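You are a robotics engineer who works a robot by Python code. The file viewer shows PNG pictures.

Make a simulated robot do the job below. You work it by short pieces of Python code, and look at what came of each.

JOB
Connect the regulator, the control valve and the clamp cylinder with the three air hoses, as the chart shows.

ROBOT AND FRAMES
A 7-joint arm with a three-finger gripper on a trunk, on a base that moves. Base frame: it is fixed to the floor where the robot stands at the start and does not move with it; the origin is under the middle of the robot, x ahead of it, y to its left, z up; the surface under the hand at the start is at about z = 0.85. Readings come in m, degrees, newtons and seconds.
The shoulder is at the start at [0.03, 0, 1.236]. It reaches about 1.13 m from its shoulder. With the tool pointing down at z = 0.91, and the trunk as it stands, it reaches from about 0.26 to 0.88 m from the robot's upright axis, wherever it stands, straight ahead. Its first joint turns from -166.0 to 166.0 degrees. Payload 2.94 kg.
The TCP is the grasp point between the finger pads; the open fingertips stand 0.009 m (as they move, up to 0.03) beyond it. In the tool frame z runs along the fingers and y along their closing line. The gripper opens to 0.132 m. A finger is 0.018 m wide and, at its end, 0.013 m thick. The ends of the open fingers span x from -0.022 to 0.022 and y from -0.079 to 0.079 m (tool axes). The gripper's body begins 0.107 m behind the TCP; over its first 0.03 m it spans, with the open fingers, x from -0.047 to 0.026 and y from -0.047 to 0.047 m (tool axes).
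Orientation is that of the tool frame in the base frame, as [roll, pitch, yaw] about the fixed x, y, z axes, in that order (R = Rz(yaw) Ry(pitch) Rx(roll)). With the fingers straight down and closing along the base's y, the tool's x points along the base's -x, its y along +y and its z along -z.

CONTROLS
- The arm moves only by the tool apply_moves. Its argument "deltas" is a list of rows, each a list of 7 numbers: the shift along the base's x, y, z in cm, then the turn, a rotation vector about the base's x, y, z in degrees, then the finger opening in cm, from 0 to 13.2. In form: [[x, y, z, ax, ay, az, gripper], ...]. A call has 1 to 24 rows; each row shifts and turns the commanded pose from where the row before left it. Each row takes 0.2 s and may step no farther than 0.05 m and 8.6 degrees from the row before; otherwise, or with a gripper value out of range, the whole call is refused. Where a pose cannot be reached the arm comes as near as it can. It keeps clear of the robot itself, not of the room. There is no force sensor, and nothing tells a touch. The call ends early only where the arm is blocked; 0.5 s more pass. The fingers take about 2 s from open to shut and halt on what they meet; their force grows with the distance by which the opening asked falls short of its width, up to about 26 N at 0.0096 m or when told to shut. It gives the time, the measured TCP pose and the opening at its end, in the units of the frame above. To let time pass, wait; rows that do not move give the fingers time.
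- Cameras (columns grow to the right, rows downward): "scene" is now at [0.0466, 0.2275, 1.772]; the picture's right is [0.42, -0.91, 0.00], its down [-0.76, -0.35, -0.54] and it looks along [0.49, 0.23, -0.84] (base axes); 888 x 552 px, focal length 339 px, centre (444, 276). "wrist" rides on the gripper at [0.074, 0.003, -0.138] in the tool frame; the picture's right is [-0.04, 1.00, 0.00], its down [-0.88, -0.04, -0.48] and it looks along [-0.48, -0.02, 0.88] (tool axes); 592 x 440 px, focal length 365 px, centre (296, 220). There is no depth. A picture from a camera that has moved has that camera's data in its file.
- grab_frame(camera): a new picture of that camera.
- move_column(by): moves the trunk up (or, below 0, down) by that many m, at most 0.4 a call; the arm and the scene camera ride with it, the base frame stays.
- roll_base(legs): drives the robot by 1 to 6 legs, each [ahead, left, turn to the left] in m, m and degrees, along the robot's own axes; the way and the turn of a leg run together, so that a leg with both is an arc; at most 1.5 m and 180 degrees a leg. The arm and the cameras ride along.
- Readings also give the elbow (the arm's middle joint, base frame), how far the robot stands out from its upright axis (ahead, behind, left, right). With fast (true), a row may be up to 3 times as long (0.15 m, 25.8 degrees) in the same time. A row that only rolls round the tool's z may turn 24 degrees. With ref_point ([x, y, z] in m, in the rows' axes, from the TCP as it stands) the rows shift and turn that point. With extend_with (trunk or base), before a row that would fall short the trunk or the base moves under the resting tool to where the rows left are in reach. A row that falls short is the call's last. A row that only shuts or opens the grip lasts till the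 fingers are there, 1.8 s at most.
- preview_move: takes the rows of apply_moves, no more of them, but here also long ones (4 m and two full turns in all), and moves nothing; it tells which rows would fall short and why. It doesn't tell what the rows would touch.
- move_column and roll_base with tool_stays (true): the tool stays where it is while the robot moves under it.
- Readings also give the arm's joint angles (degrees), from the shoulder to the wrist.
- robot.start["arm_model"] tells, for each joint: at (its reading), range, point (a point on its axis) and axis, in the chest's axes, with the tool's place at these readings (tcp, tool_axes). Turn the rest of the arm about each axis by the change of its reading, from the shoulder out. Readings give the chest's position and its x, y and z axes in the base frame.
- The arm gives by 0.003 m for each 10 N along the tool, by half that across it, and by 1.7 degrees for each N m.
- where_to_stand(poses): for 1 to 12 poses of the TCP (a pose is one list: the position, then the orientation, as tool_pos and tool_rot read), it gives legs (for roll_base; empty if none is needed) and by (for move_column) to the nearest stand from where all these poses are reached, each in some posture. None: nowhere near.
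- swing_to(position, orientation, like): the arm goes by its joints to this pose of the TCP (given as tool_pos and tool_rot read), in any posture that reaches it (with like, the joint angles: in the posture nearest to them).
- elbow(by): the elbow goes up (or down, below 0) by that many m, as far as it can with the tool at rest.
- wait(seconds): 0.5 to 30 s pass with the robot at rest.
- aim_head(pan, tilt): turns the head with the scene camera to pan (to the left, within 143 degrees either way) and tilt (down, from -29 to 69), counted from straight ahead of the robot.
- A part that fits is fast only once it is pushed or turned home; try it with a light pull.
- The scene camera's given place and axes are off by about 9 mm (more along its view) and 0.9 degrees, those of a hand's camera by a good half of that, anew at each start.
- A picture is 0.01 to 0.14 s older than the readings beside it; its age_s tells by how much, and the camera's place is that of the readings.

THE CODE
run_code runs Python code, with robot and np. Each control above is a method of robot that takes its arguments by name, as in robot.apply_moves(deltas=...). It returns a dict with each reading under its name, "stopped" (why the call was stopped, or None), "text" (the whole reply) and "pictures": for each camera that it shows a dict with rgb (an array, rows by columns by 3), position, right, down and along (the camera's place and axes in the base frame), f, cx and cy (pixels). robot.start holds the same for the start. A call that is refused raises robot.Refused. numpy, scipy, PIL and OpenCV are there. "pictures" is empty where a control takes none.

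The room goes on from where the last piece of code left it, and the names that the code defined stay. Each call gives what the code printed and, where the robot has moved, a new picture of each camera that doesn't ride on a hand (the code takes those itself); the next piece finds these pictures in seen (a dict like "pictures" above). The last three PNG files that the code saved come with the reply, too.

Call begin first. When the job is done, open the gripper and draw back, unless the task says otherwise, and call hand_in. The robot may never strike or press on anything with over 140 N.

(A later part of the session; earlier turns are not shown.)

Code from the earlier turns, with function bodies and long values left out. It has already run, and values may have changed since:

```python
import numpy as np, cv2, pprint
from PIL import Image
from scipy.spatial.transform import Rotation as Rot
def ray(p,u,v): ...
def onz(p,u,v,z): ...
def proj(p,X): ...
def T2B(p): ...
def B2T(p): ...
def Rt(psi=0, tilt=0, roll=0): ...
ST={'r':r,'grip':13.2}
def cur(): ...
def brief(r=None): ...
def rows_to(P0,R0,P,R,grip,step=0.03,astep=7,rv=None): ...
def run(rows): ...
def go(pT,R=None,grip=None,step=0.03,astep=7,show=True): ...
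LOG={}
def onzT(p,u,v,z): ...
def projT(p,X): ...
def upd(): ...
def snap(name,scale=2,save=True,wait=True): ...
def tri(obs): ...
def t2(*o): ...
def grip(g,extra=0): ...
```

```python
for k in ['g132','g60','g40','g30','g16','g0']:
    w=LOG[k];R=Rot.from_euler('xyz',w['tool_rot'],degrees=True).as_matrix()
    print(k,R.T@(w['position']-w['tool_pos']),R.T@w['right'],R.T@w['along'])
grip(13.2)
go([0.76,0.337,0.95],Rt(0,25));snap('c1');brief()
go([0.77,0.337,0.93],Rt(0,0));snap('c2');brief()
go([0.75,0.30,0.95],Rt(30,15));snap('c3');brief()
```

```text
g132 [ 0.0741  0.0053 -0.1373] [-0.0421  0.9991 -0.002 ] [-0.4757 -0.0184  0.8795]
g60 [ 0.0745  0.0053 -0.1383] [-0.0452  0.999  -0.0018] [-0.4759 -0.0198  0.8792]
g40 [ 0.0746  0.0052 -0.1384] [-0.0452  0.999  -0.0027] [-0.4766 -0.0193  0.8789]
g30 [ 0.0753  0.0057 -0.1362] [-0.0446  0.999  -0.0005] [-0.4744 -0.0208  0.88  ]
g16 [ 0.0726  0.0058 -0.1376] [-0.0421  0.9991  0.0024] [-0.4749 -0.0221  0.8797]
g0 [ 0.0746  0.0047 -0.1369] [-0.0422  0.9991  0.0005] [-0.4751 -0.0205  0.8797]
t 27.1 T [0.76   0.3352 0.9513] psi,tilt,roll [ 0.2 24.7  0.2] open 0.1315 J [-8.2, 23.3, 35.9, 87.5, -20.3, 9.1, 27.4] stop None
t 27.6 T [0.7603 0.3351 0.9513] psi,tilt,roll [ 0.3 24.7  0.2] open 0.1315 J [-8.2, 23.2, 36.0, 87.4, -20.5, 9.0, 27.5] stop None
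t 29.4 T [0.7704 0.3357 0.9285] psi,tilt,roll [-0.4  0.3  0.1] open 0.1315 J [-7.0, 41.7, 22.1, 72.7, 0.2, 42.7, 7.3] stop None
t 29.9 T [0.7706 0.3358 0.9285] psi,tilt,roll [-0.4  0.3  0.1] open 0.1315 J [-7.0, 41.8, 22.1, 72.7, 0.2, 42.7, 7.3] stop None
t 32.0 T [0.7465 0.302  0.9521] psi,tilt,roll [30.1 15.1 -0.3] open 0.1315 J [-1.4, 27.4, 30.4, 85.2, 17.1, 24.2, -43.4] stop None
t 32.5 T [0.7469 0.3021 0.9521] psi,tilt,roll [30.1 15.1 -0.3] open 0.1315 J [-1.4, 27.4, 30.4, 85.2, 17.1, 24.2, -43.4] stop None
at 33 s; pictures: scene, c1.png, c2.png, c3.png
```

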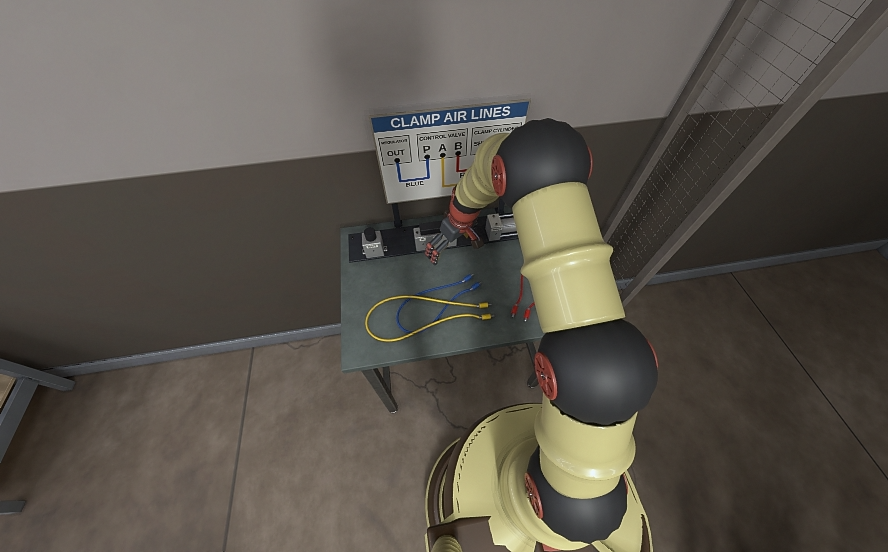

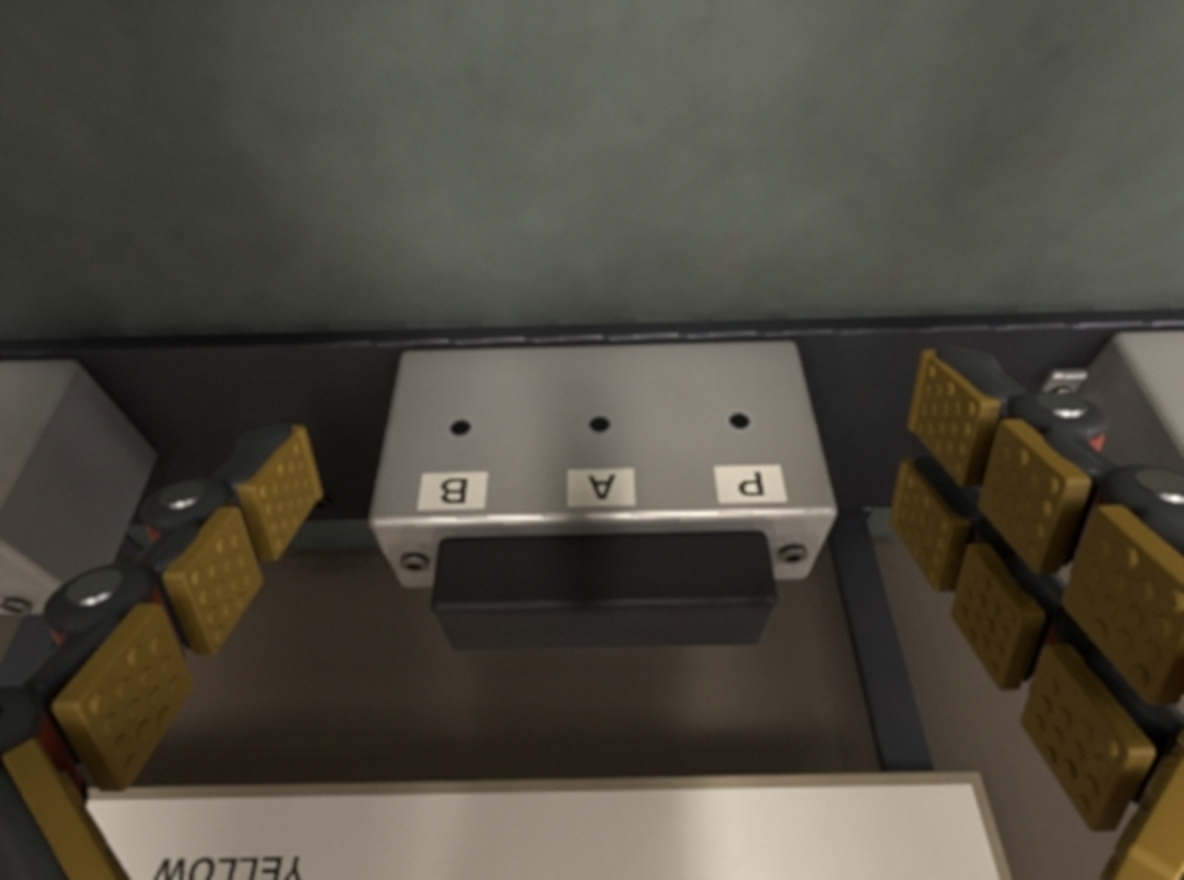

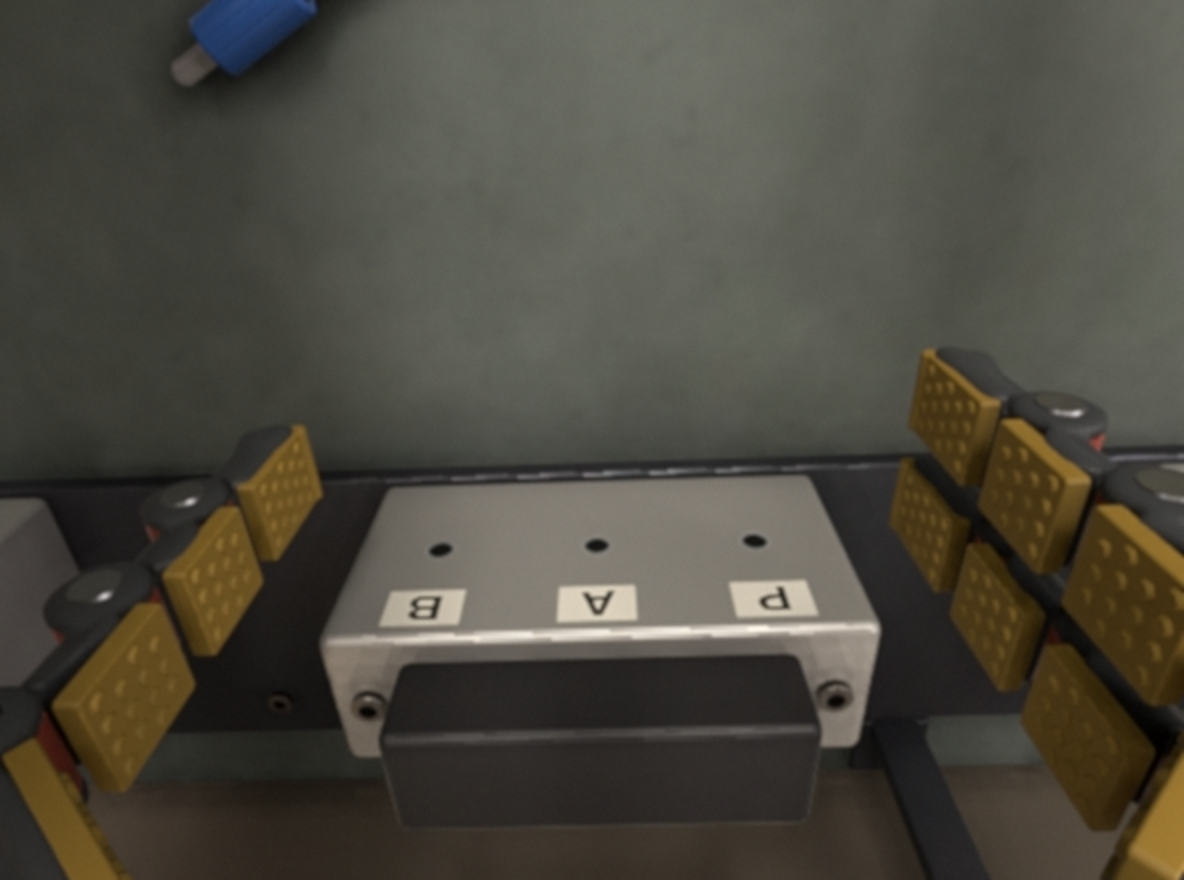

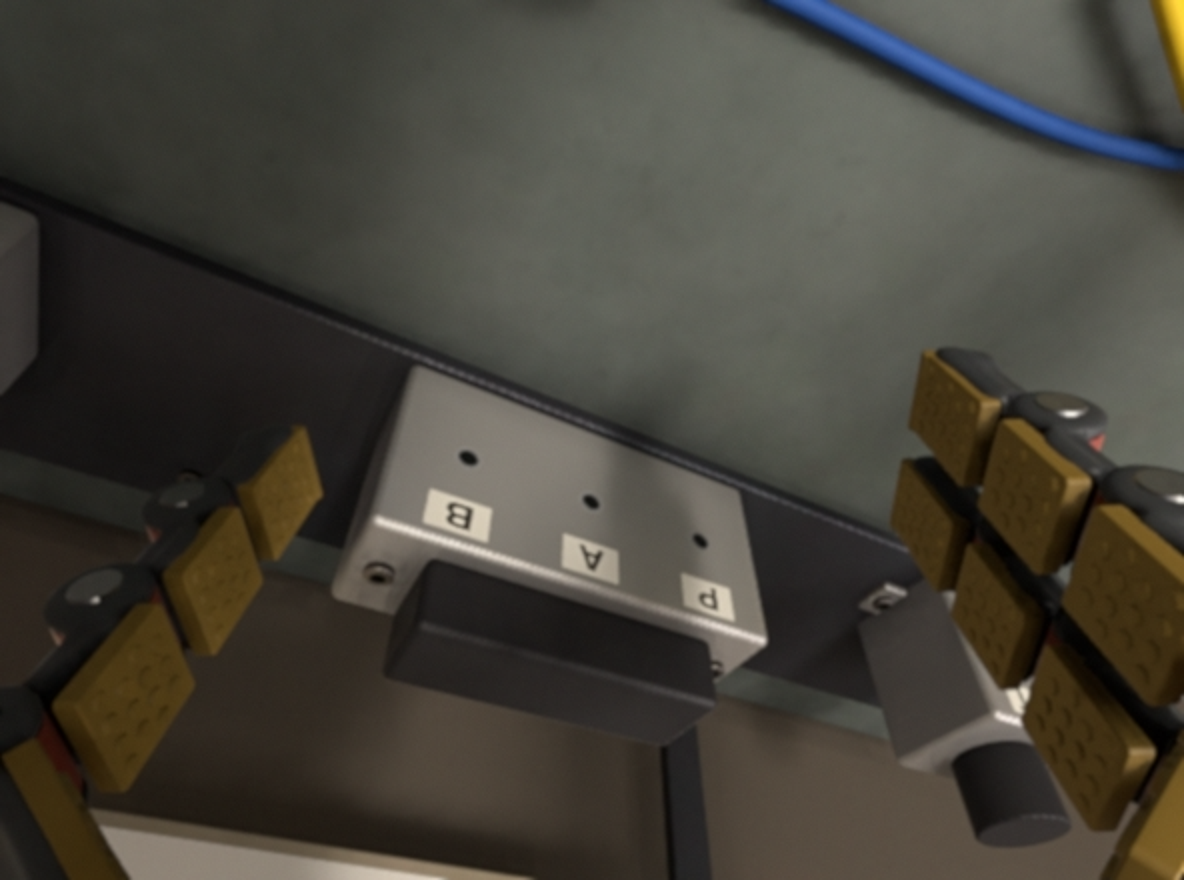

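```python
views=[('c4',[0.74,0.38,0.96],(-30,10,0)),('c5',[0.74,0.46,0.96],(0,10,0)),('c6',[0.765,0.555,0.93],(0,0,0)),('c7',[0.75,0.53,0.95],(25,15,0)),
('c8',[0.74,0.44,1.02],(0,-15,0)),('c9',[0.74,0.34,1.02],(70,0,0)),('c10',[0.74,0.30,1.02],(0,0,15)),('c11',[0.74,0.22,1.02],(-70,0,0)),('c12',[0.74,0.20,0.97],(0,0,-12)),
('c13',[0.765,0.132,0.93],(0,0,0)),('c14',[0.75,0.06,0.95],(0,15,0)),('c15',[0.765,-0.018,0.93],(0,0,0)),('c16',[0.74,0.03,0.96],(-25,10,0)),('c17',[0.74,0.08,0.96],(30,5,0))]
for n,p,a in views:
    go(p,Rt(*a),show=False);snap(n,save=False);brief()
def sheet(names,fn,cols=3,sc=1):
    ims=[LOG[n]['rgb'] for n in names]
    while len(ims)%cols: ims.append(ims[0]*0)
    a=np.vstack([np.hstack(ims[i:i+cols]) for i in range(0,len(ims),cols)])
    Image.fromarray(a).resize((int(a.shape[1]*sc),int(a.shape[0]*sc))).save(fn)
sheet([v[0] for v in views[:9]],'sh1.png');sheet([v[0] for v in views[9:]],'sh2.png')
```

```text
t 35.4 T [0.7416 0.3792 0.96  ] psi,tilt,roll [-29.7   9.7   0.2] open 0.1315 J [-13.5, 31.2, 26.4, 81.4, -11.9, 33.9, 52.9] stop None
t 37.4 T [0.7408 0.4604 0.9595] psi,tilt,roll [-0.4 10.1  0.1] open 0.1315 J [-18.8, 32.6, 25.4, 80.5, -6.1, 31.8, 24.1] stop None
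t 39.8 T [0.7662 0.5541 0.929 ] psi,tilt,roll [-0.   0.2  0. ] open 0.1315 J [-23.9, 49.1, 17.8, 62.6, 0.0, 49.9, 24.0] stop None
t 41.8 T [0.7477 0.5305 0.951 ] psi,tilt,roll [25.2 14.8 -0. ] open 0.1315 J [-22.5, 34.1, 26.2, 78.4, 1.4, 26.0, -3.8] stop None
t 43.9 T [0.7399 0.4413 1.0187] psi,tilt,roll [ -0.2 -14.9  -0.3] open 0.1315 J [-14.6, 45.1, 14.2, 63.6, 3.8, 71.2, 12.9] stop None
t 47.3 T [0.7408 0.3394 1.0205] psi,tilt,roll [70.  -0.   0.1] open 0.1315 J [-7.5, 30.9, 21.7, 78.4, 0.2, 48.9, -62.6] stop None
t 50.3 T [0.7391 0.2991 1.021 ] psi,tilt,roll [-0.  -0.  14.8] open 0.1315 J [1.9, 30.4, 22.1, 80.1, 19.8, 49.1, -15.3] stop None
t 53.4 T [0.7407 0.2199 1.0201] psi,tilt,roll [-70.2  -0.1   0.1] open 0.1315 J [3.0, 31.0, 20.1, 80.8, 0.2, 47.7, 67.1] stop None
t 56.6 T [0.7403 0.2004 0.9677] psi,tilt,roll [  0.4   0.  -12.1] open 0.1315 J [-0.3, 34.7, 21.9, 80.4, -17.5, 43.9, 12.6] stop None
t 58.2 T [0.7652 0.1319 0.9298] psi,tilt,roll [-0.   0.1  0.2] open 0.1315 J [10.1, 42.1, 20.0, 73.9, 0.2, 43.6, -10.3] stop None
t 60.5 T [0.7483 0.0599 0.9531] psi,tilt,roll [-0.2 14.9  0.1] open 0.1315 J [18.0, 32.5, 25.7, 83.8, 11.4, 24.0, -27.7] stop None
t 62.8 T [ 0.7674 -0.0185  0.9267] psi,tilt,roll [0.1 0.3 0. ] open 0.1315 J [21.7, 48.4, 16.9, 65.7, 0.3, 48.4, -21.9] stop None
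t 65.4 T [0.738  0.0291 0.9618] psi,tilt,roll [-24.9   9.8   0. ] open 0.1315 J [18.4, 33.3, 23.6, 81.4, -2.1, 31.7, 8.3] stop None
t 68.1 T [0.7383 0.0813 0.9597] psi,tilt,roll [29.9  5.2  0.2] open 0.1315 J [16.2, 35.1, 22.8, 78.7, 6.2, 39.8, -50.7] stop None
at 68 s; pictures: scene, sh1.png, sh2.png
```

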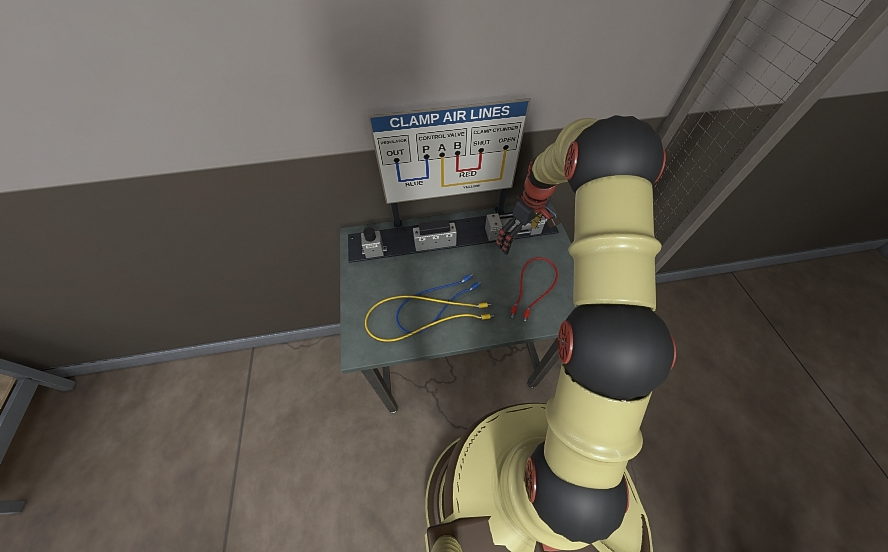

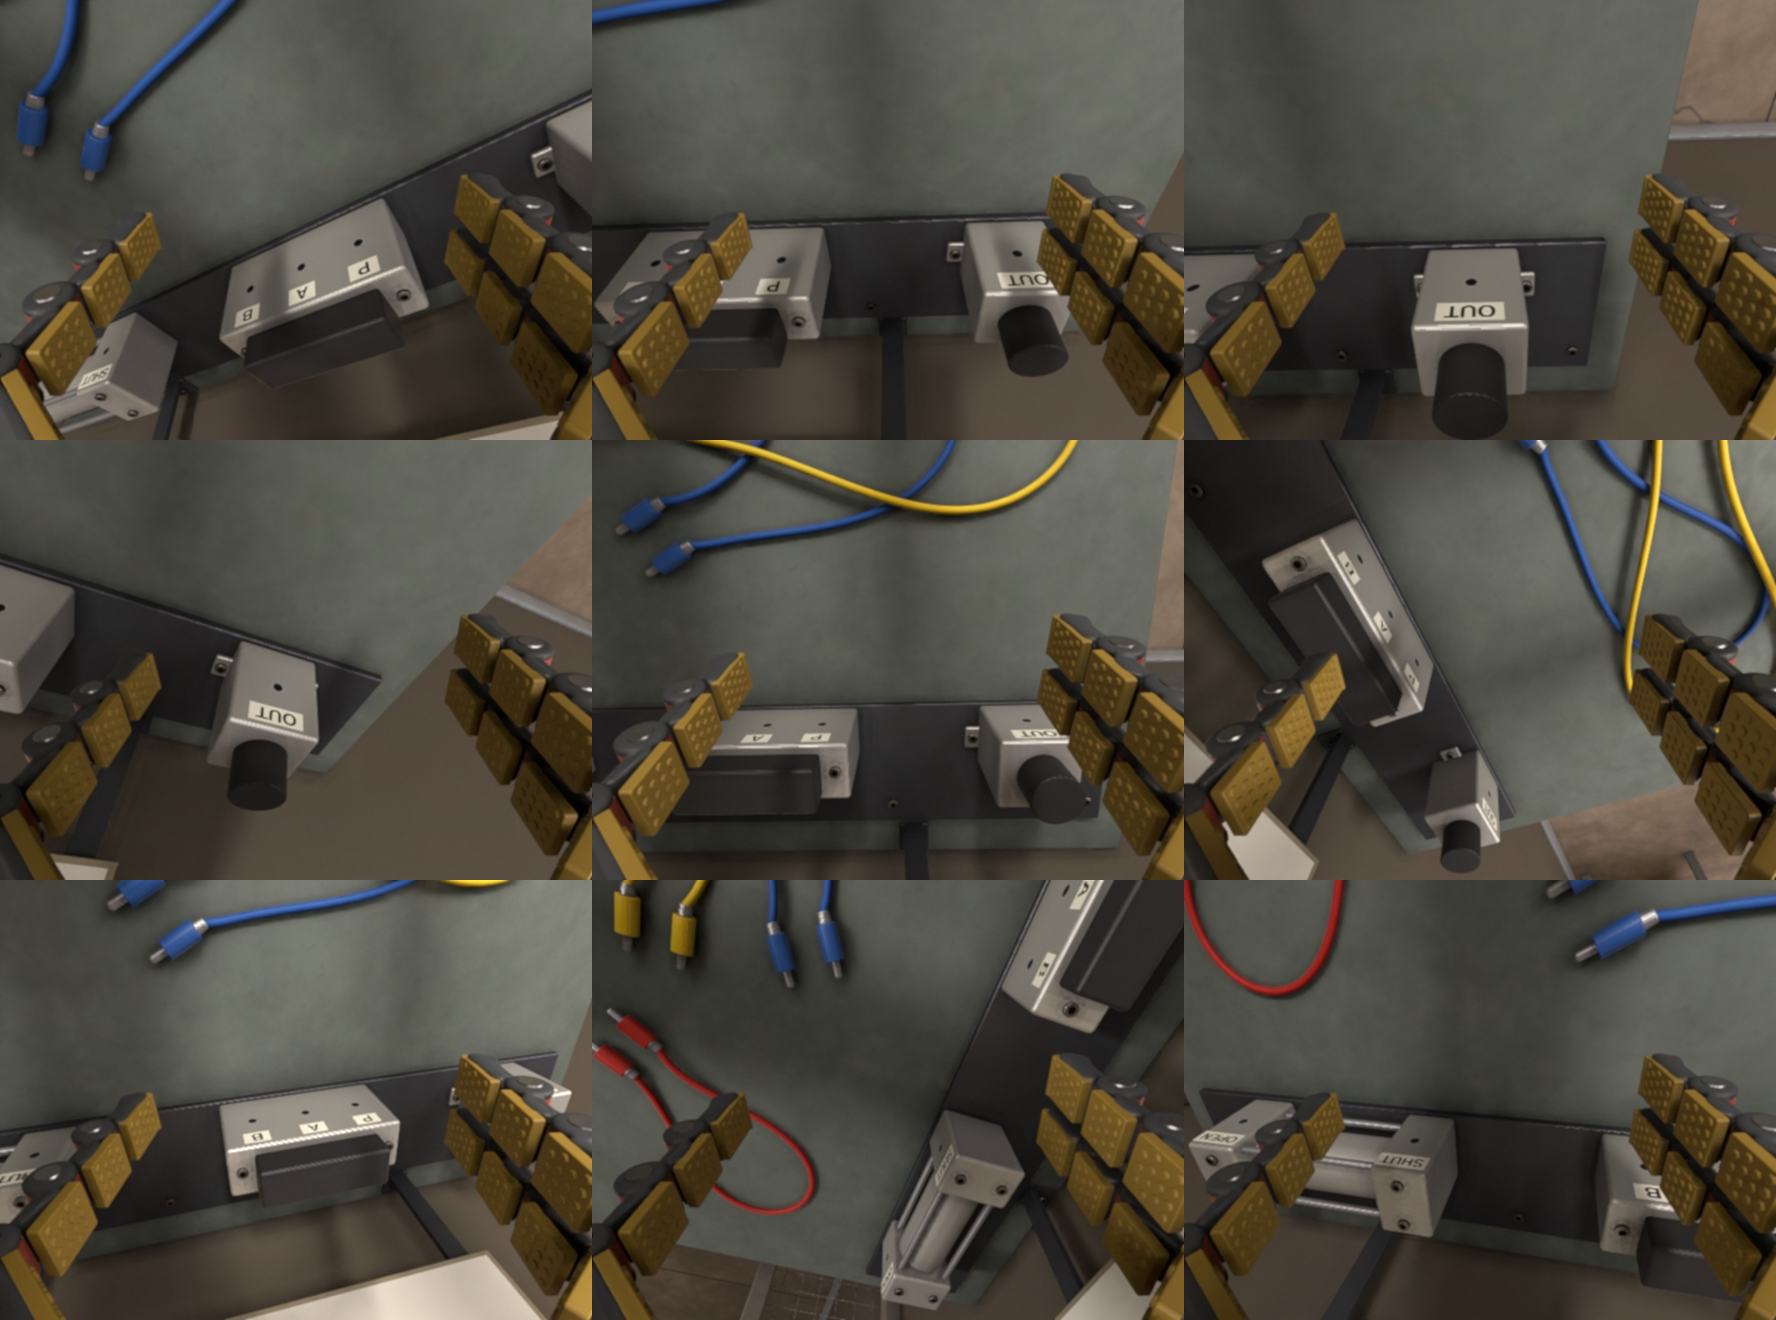

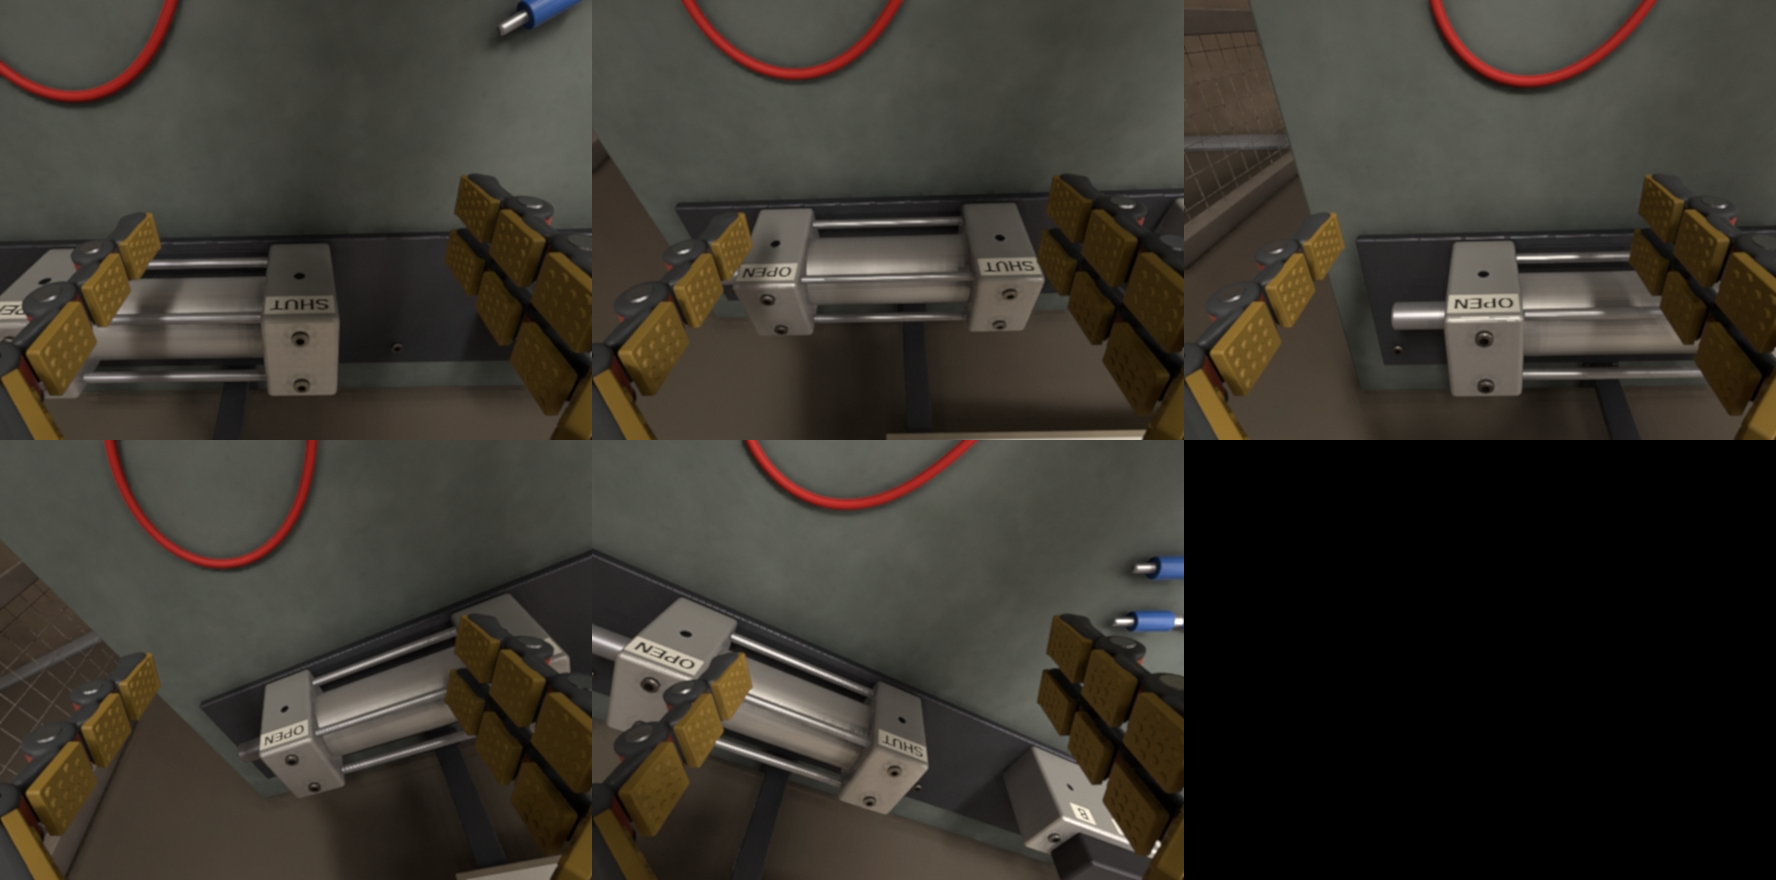

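```python
from scipy.optimize import least_squares
PORT={'OUT':[0.824,0.552,0.893],'P':[0.8225,0.382,0.893],'A':[0.822,0.337,0.893],'B':[0.821,0.292,0.893],'SHUT':[0.8187,0.1317,0.893],'OPEN':[0.817,-0.0188,0.893]}
def blob(rgb,u,v,rs=9,rw=8):
    g=cv2.GaussianBlur(rgb.astype(float).mean(2),(0,0),1.2)
    u=int(round(u));v=int(round(v))
    if u<rs+rw or v<rs+rw or u>591-rs-rw or v>439-rs-rw: return None
    bg=cv2.medianBlur(g.astype(np.uint8),17).astype(float)
    s=(bg-g)[v-rs:v+rs+1,u-rs:u+rs+1]
    i,j=np.unravel_index(s.argmax(),s.shape);u+=j-rs;v+=i-rs
    g0=rgb.astype(float).mean(2)
    win=g0[v-rw:v+rw+1,u-rw:u+rw+1]
    Y,X=np.mgrid[-rw:rw+1,-rw:rw+1];rr=np.hypot(X,Y)
    ring=win[(rr>rw-1.5)&(rr<=rw+0.5)];b=np.median(ring)
    c=rgb[v-rw:v+rw+1,u-rw:u+rw+1].astype(float)[(rr>rw-1.5)&(rr<=rw+0.5)]
    sat=np.abs(c[:,0]-c[:,2]).max()
    dark=b-win.min()
    if dark<25 or sat>25 or ring.std()>0.2*b: return None
    wt=np.clip((b-win)/dark-0.3,0,None)*(rr<rw-1)
    return np.array([u+(wt*X).sum()/wt.sum()+0.5,v+(wt*Y).sum()/wt.sum()+0.5])
OBS=[]
tiles=[]
for n,w in LOG.items():
    if n in('g60','g40','g0'):continue
    for k,X in PORT.items():
        uv=projT(w,X);b=blob(w['rgb'],*uv)
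        if b is not None:
            OBS.append((n,k,b))
            t=cv2.resize(w['rgb'][int(b[1])-12:int(b[1])+13,int(b[0])-12:int(b[0])+13],(125,125),interpolation=cv2.INTER_CUBIC).copy()
            cv2.putText(t,n+k,(0,12),0,0.45,(255,255,0),1);tiles.append(t)
while len(tiles)%10:tiles.append(tiles[0]*0)
Image.fromarray(np.vstack([np.hstack(tiles[i:i+10]) for i in range(0,len(tiles),10)])).save('t.png')
for n,k,b in OBS: print(n,k,np.round(b-projT(LOG[n],PORT[k]),1),end='; ')
```

```text
a1 OUT [-3.4  0.4]; a1 P [ 0.5 -1.1]; a1 A [ 0.4 -1.3]; a1 B [ 0.6 -1.3]; a2 P [0.3 0.8]; a2 A [0.  0.5]; a2 B [0.1 0.6]; a2 SHUT [ 0.2 -0. ]; a3 B [1.2 2.2]; a3 SHUT [0.5 1.6]; a3 OPEN [0.6 0.8]; g132 P [1.8 3. ]; g132 A [1.2 2.7]; g132 B [0.7 2.9]; g30 OUT [-2.4  2.2]; g30 A [0.9 0.3]; g30 SHUT [ 0.6 -0.2]; g16 OUT [-2.5  4.3]; g16 A [1.1 2.7]; g16 SHUT [0.9 2.6]; c1 P [3.4 6.8]; c1 A [2.  6.4]; c1 B [1.  6.6]; c2 P [1.6 3.7]; c2 A [0.1 3.3]; c2 B [-1.1  3.6]; c3 P [5.9 4.1]; c3 A [5.4 3.8]; c3 B [4.2 3.9]; c4 P [-3.4  6. ]; c4 A [-3.9  5.5]; c4 B [-3.7  5.3]; c4 SHUT [-2.3  3.3]; c5 OUT [-3.5  5.5]; c5 P [-0.4  4.1]; c5 B [-1.9  4. ]; c6 OUT [-7.8  4.6]; c7 OUT [0.5 2.5]; c8 OUT [-4.7  2.2]; c8 P [-0.   0.3]; c8 A [-0.3 -0.1]; c9 P [10.2  4. ]; c9 A [10.8  4.1]; c9 B [10.6  4.1]; c10 P [3.4 1.3]; c10 A [2.7 1.3]; c10 B [1.9 1.7]; c10 SHUT [0.5 2. ]; c11 B [-2.  12.4]; c11 SHUT [-1.4  9.1]; c11 OPEN [ 9.6 -8.4]; c12 SHUT [1.1 2.8]; c12 OPEN [1.3 1.6]; c13 SHUT [1.5 4.5]; c14 SHUT [3.9 5.8]; c14 OPEN [1.1 4.8]; c15 OPEN [3.4 6.8]; c16 SHUT [-6.6 -2.9]; c16 OPEN [-0.  7.]; c17 B [7.1 4.2]; c17 SHUT [5.3 3.8]; c17 OPEN [3.6 2.9];
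at 68 s; pictures: t.png
```

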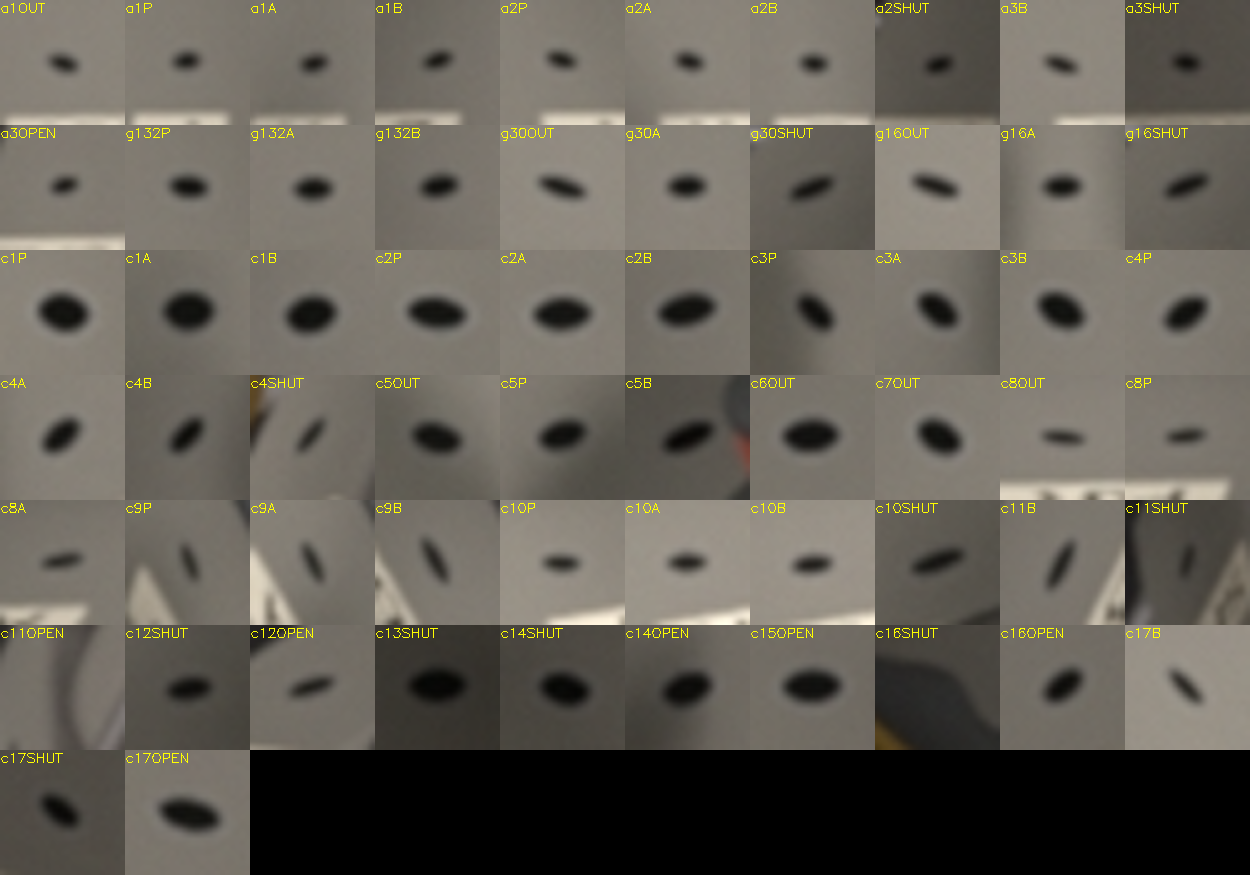

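```python
OBS=[o for o in OBS if (o[0],o[1]) not in [('c11','OPEN'),('c16','SHUT')]]
def toolR(w): return Rot.from_euler('xyz',w['tool_rot'],degrees=True).as_matrix()
def camR(w):
    M=np.array([w['right'],w['down'],w['along']]).T
    return Rot.from_matrix(M).as_matrix()
ts=np.array([toolR(w).T@(w['position']-w['tool_pos']) for w in LOG.values()])
Rs=Rot.from_matrix([toolR(w).T@camR(w) for w in LOG.values()])
tc0=ts.mean(0);Rc0=Rs.mean().as_matrix()
print(tc0,ts.std(0),(Rs*Rs.mean().inv()).as_rotvec(degrees=True).std(0))
def toolpose(w,a):
    # a=0 tool reading, a=1 derived from camera reading
    R1=toolR(w);P1=w['tool_pos'];R2=camR(w)@Rc0.T;P2=w['position']-R2@tc0
    R=Rot.from_rotvec(a*Rot.from_matrix(R2@R1.T).as_rotvec()).as_matrix()@R1
    return (1-a)*P1+a*P2,R
keys=list(PORT)
def fit(a,usef=False):
    TP={n:toolpose(w,a) for n,w in LOG.items()}
    def res(x):
        tc=tc0+x[:3];Rc=Rot.from_rotvec(x[3:6]).as_matrix()@Rc0;f=365.2*(1+x[6]*usef);k1=x[7]*usef
        out=[]
        for n,k,b in OBS:
            P,R=TP[n];X=T2B(x[8+3*keys.index(k):][:3])
            c=Rc.T@(R.T@(X-P)-tc);q=c[:2]/c[2];q=q*(1+k1*q@q)
            out+=list(q*f+[296,220]-b)
        return np.array(out+list(x[:3]/0.005)+list(x[3:6]/0.01)+[x[6]/0.05,x[7]/0.1])
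    x0=np.r_[np.zeros(8),np.ravel([PORT[k] for k in keys])]
    s=least_squares(res,x0,x_scale=0.01)
    print('a',a,'rms',np.sqrt(np.mean(s.fun[:-8]**2)),'dt',s.x[:3]*1000,'dr',np.degrees(s.x[3:6]),s.x[6:8]);print(s.x[8:].reshape(-1,3))
    return s
for a in (0,0.5,1): s=fit(a)
s=fit(0,True);s=fit(1,True)
```

```text
[ 0.0742  0.0046 -0.1374] [0.001  0.0009 0.0008] [0.0771 0.0714 0.0749]
a 0 rms 0.8151553568189874 dt [ 7.3783 -4.6489  1.5036] dr [ 0.2933 -0.4216 -0.3273] [-0. -0.]
[[ 0.8184  0.5433  0.8959]
 [ 0.8169  0.378   0.8956]
 [ 0.816   0.3327  0.8961]
 [ 0.8154  0.288   0.8964]
 [ 0.814   0.1283  0.896 ]
 [ 0.8139 -0.0224  0.8948]]
a 0.5 rms 0.5201017570712009 dt [ 7.4367 -3.3894  1.7604] dr [ 0.326  -0.3594 -0.2695] [0. 0.]
[[ 0.8181  0.5443  0.8953]
 [ 0.8163  0.3788  0.8955]
 [ 0.8156  0.3337  0.8957]
 [ 0.8152  0.2889  0.8959]
 [ 0.8138  0.1291  0.8953]
 [ 0.8132 -0.0214  0.8948]]
a 1 rms 0.6624586476369073 dt [ 7.5039 -2.1239  1.9835] dr [ 0.3602 -0.296  -0.2114] [-0. -0.]
[[ 0.8178  0.5452  0.8947]
 [ 0.8158  0.3797  0.8953]
 [ 0.8152  0.3348  0.8953]
 [ 0.815   0.2897  0.8953]
 [ 0.8136  0.1298  0.8946]
 [ 0.8125 -0.0204  0.8948]]
a 0 rms 0.8153226075267963 dt [ 6.8865 -4.6503  1.9419] dr [ 0.295  -0.3799 -0.3252] [-0.0016 -0.0028]
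[[ 0.8183  0.5433  0.896 ]
 [ 0.8169  0.3779  0.8956]
 [ 0.816   0.3327  0.8961]
 [ 0.8154  0.288   0.8965]
 [ 0.814   0.1282  0.8961]
 [ 0.8138 -0.0224  0.8949]]
a 1 rms 0.6555359128211025 dt [ 5.4234 -2.1405  3.7999] dr [ 0.3664 -0.1224 -0.204 ] [-0.0099 -0.0018]
[[ 0.8178  0.5453  0.895 ]
 [ 0.8158  0.3797  0.8955]
 [ 0.8152  0.3348  0.8956]
 [ 0.815   0.2898  0.8956]
 [ 0.8135  0.1298  0.895 ]
 [ 0.8123 -0.0203  0.8953]]
at 68 s; pictures: none, as the robot has not moved
```

```python
s=fit(0.55)
tc=tc0+s.x[:3];Rc=Rot.from_rotvec(s.x[3:6]).as_matrix()@Rc0
PORT={k:s.x[8+3*i:][:3].copy() for i,k in enumerate(keys)}
def cam(w):
    if isinstance(w,str): w=LOG[w]
    P,R=toolpose(w,0.55);C=R@Rc
    return dict(position=P+R@tc,right=C[:,0],down=C[:,1],along=C[:,2],f=365.2,cx=296.,cy=220.,rgb=w['rgb'],P=P,R=R)
CT=dict(position=tc,right=Rc[:,0],down=Rc[:,1],along=Rc[:,2],f=365.2,cx=296.,cy=220.)
def t2(*o): return tri([(cam(n),u/2,v/2) for n,u,v in o])
def onplane(p,u,v,ax,val):
    d=ray(p,u,v);o=np.array(p['position']);return o+d*(val-o[ax])/d[ax]
print('TCP px2',2*proj(CT,[0,0,0]),2*proj(CT,[0,0,0.02]))
def crop(name,box,sc,fn,marks=(),grid=10):
    rgb=LOG[name]['rgb'] if isinstance(name,str) else name
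    x0,y0,x1,y1=box
    im=cv2.resize(rgb[y0:y1,x0:x1],None,fx=sc,fy=sc,interpolation=cv2.INTER_CUBIC).copy()
    if grid:
        for x in range((x0//grid+1)*grid,x1,grid):
            cv2.line(im,((x-x0)*sc,0),((x-x0)*sc,8),(0,255,255),1)
            if x%(2*grid)==0:cv2.putText(im,str(x),((x-x0)*sc-12,20),0,0.4,(0,255,255),1)
        for y in range((y0//grid+1)*grid,y1,grid):
            cv2.line(im,(0,(y-y0)*sc),(8,(y-y0)*sc),(0,255,255),1)
            if y%(2*grid)==0:cv2.putText(im,str(y),(10,(y-y0)*sc+4),0,0.4,(0,255,255),1)
    for m in marks:
        c=(int(round((m[0]-x0)*sc-0.5)),int(round((m[1]-y0)*sc-0.5)));cv2.drawMarker(im,c,m[2] if len(m)>2 else (0,255,0),cv2.MARKER_CROSS,9,1)
    if fn: Image.fromarray(im).save(fn)
    return im
a=crop('g60',(200,150,410,290),6,None);b=crop('g16',(200,150,410,290),6,None)
Image.fromarray(a).save('f1.png');Image.fromarray(b).save('f2.png')
crop('g132',(100,160,520,320),3,'f3.png')
print('plate corner FR',t2(('a3',319,723),('c15',2*173,2*238),('c14',2*84,2*205),('c16',2*202,2*265)))
print('table corner BL',t2(('c6',2*430,2*389),('c7',2*323,2*332),('c9',2*225,2*413)))
for k,u,v in [('a3',184,88),('a1',1091,65)]: print(onzT(cam(k),u/2,v/2,0.85))
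```

```text
a 0.55 rms 0.5118886809351914 dt [ 7.4431 -3.2631  1.7842] dr [ 0.3293 -0.3531 -0.2638] [-0.  0.]
[[ 0.8181  0.5444  0.8952]
 [ 0.8163  0.3789  0.8955]
 [ 0.8156  0.3338  0.8957]
 [ 0.8152  0.289   0.8958]
 [ 0.8138  0.1291  0.8953]
 [ 0.8131 -0.0213  0.8948]]
TCP px2 [603.6298 469.0217] [602.9188 426.107 ]
plate corner FR (array([ 0.8124, -0.1061,  0.8526]), [array([-0. ,  0.3]), array([-0.3,  0.1]), array([0.9, 1.2]), array([-0.9, -1.3])])
table corner BL (array([0.9815, 0.6627, 0.8478]), [array([-1.7, -1.4]), array([1. , 0.1]), array([-0.6,  1. ])])
[ 0.4426 -0.1304  0.85  ]
[0.4502 0.6661 0.85  ]
at 68 s; pictures: f1.png, f2.png, f3.png
```

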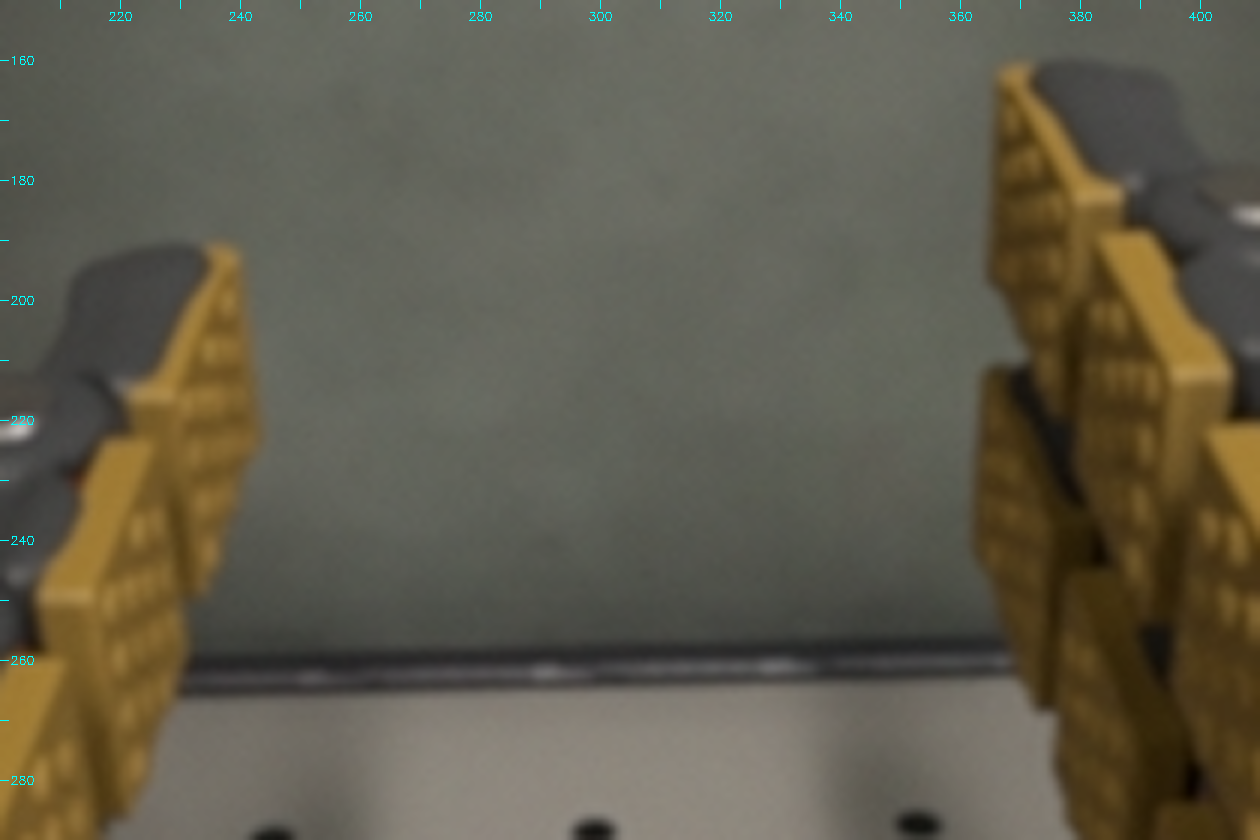

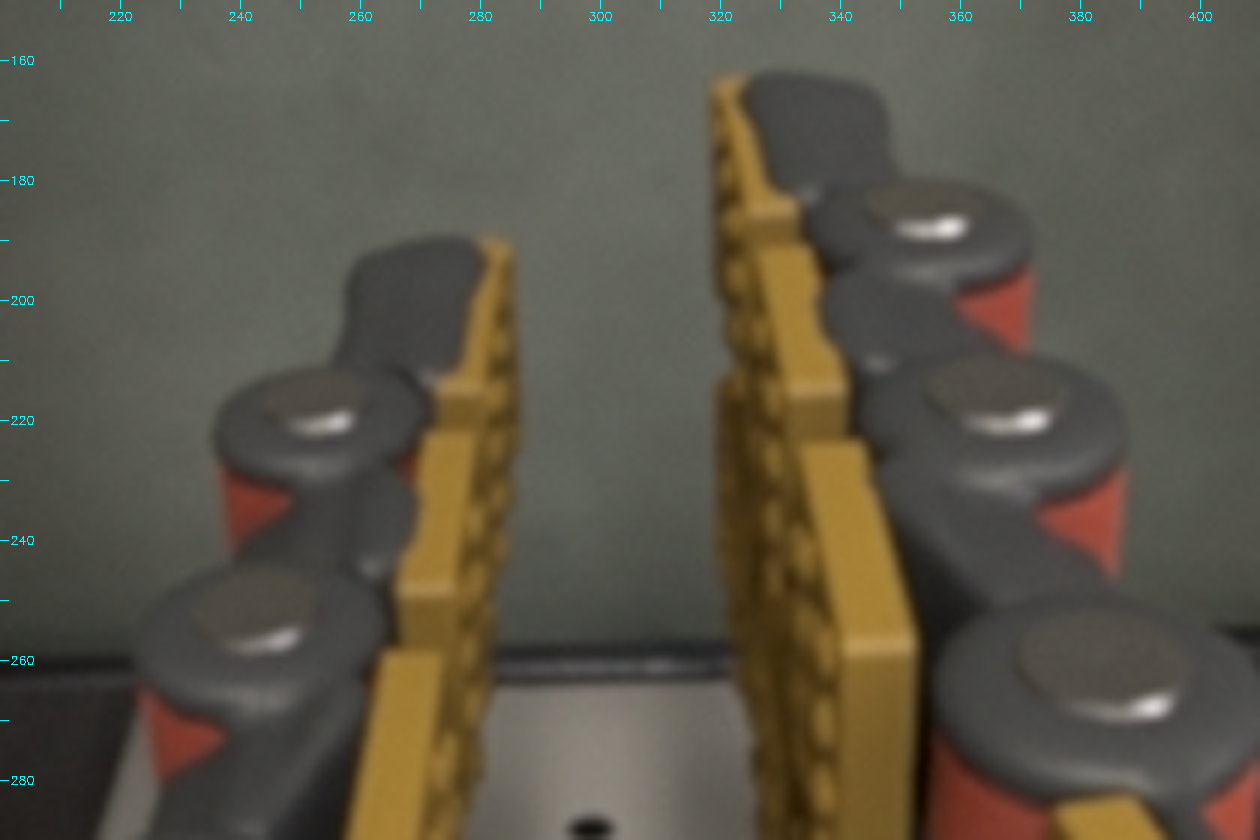

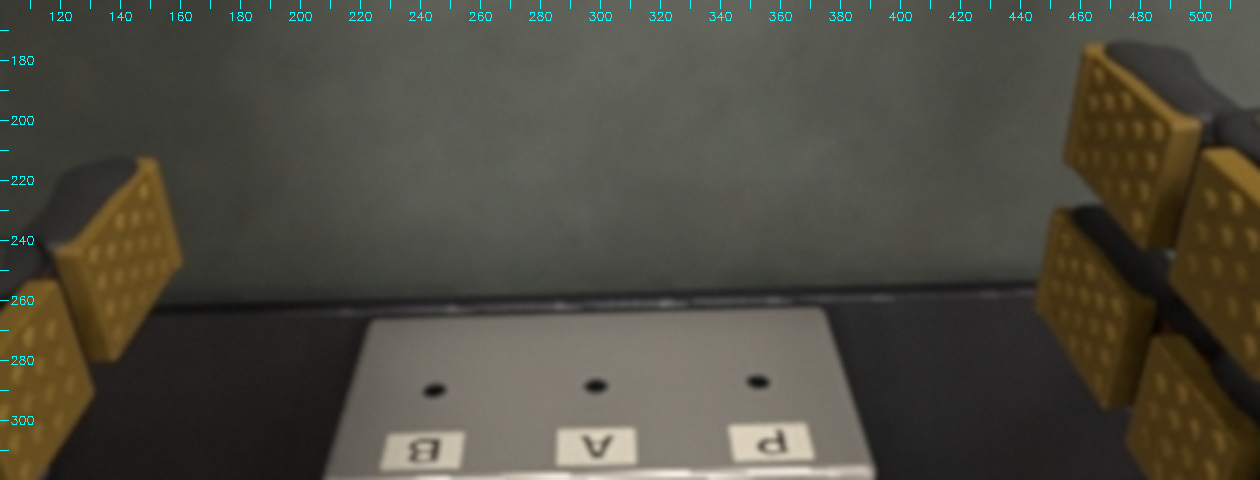

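```python
for nm,pts in dict(g132=[((152,212.5),0.009),((160.5,249),-0.009),((461.5,174.5),0.022),((454.5,212),0.004),((450,229.5),-0.004),((444.5,262),-0.022)],
  g60=[((240,190.5),0.009),((243.5,224),-0.009),((366,160.5),0.022),((364.5,196),0.004),((363.5,211),-0.004),((362,242),-0.022)],
  g16=[((285.5,189.5),0.009),((287,223),-0.009),((318.3,162.8),0.022),((319,198),0.004),((320,212),-0.004),((320,243),-0.022)]).items():
    print(nm)
    for (u,v),x in pts: print('  ',onplane(CT,u,v,0,x), onplane(CT,u,v,1,np.sign(u-300)*LOG[nm]['opening']/2))
go([0.62,0.10,1.0],Rt(0,0),show=False)
go([0.585,0.13,0.93],Rt(0,0));snap('p1')
go([0.55,0.16,0.93],Rt(-80,0));snap('p2')
go([0.57,0.20,0.93],Rt(-90,0));snap('p3')
```

```text
g132
   [ 0.009  -0.0663  0.0079] [ 0.0092 -0.066   0.0074]
   [-0.009  -0.0657  0.0058] [-0.0095 -0.066   0.0065]
   [0.022  0.0678 0.0083] [0.0236 0.066  0.0045]
   [0.004  0.0681 0.0088] [0.0064 0.066  0.0043]
   [-0.004   0.0668  0.0071] [-0.003   0.066   0.0054]
   [-0.022   0.0672  0.0073] [-0.0201  0.066   0.0047]
g60
   [ 0.009  -0.0299  0.0288] [ 0.0089 -0.03    0.0289]
   [-0.009  -0.0299  0.0271] [-0.0091 -0.03    0.0273]
   [0.022  0.0313 0.0294] [0.0247 0.03   0.022 ]
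   [0.004  0.0313 0.0284] [0.0076 0.03   0.0207]
   [-0.004   0.0312  0.0277] [-0.0005  0.03    0.0211]
   [-0.022   0.0312  0.0271] [-0.0178  0.03    0.0204]
g16
   [ 0.009  -0.0075  0.0282] [ 0.0067 -0.0077  0.0334]
   [-0.009  -0.0076  0.0267] [-0.0105 -0.0077  0.0294]
   [0.022  0.0087 0.0286] [0.0298 0.0077 0.0071]
   [0.004  0.0089 0.0278] [0.0154 0.0077 0.0037]
   [-0.004   0.0093  0.0281] [ 0.0128  0.0077 -0.004 ]
   [-0.022   0.0091  0.0273] [-0.0034  0.0077 -0.0019]
t 71.3 T [0.587  0.1293 0.9279] psi,tilt,roll [-0.  -0.5  0.3] open 0.1315 J [13.9, 21.2, 31.9, 99.1, 0.5, 27.9, -14.4] stop None
t 74.6 T [0.55   0.1594 0.931 ] psi,tilt,roll [-80.2   0.1  -0.2] open 0.1315 J [11.2, 16.3, 34.3, 105.0, -0.2, 24.3, 69.1] stop None
t 76.1 T [0.5701 0.2022 0.9298] psi,tilt,roll [-89.8   0.5   0. ] open 0.1315 J [5.8, 17.5, 33.9, 103.2, -0.8, 25.1, 84.9] stop None
at 77 s; pictures: scene, p1.png, p2.png, p3.png
```

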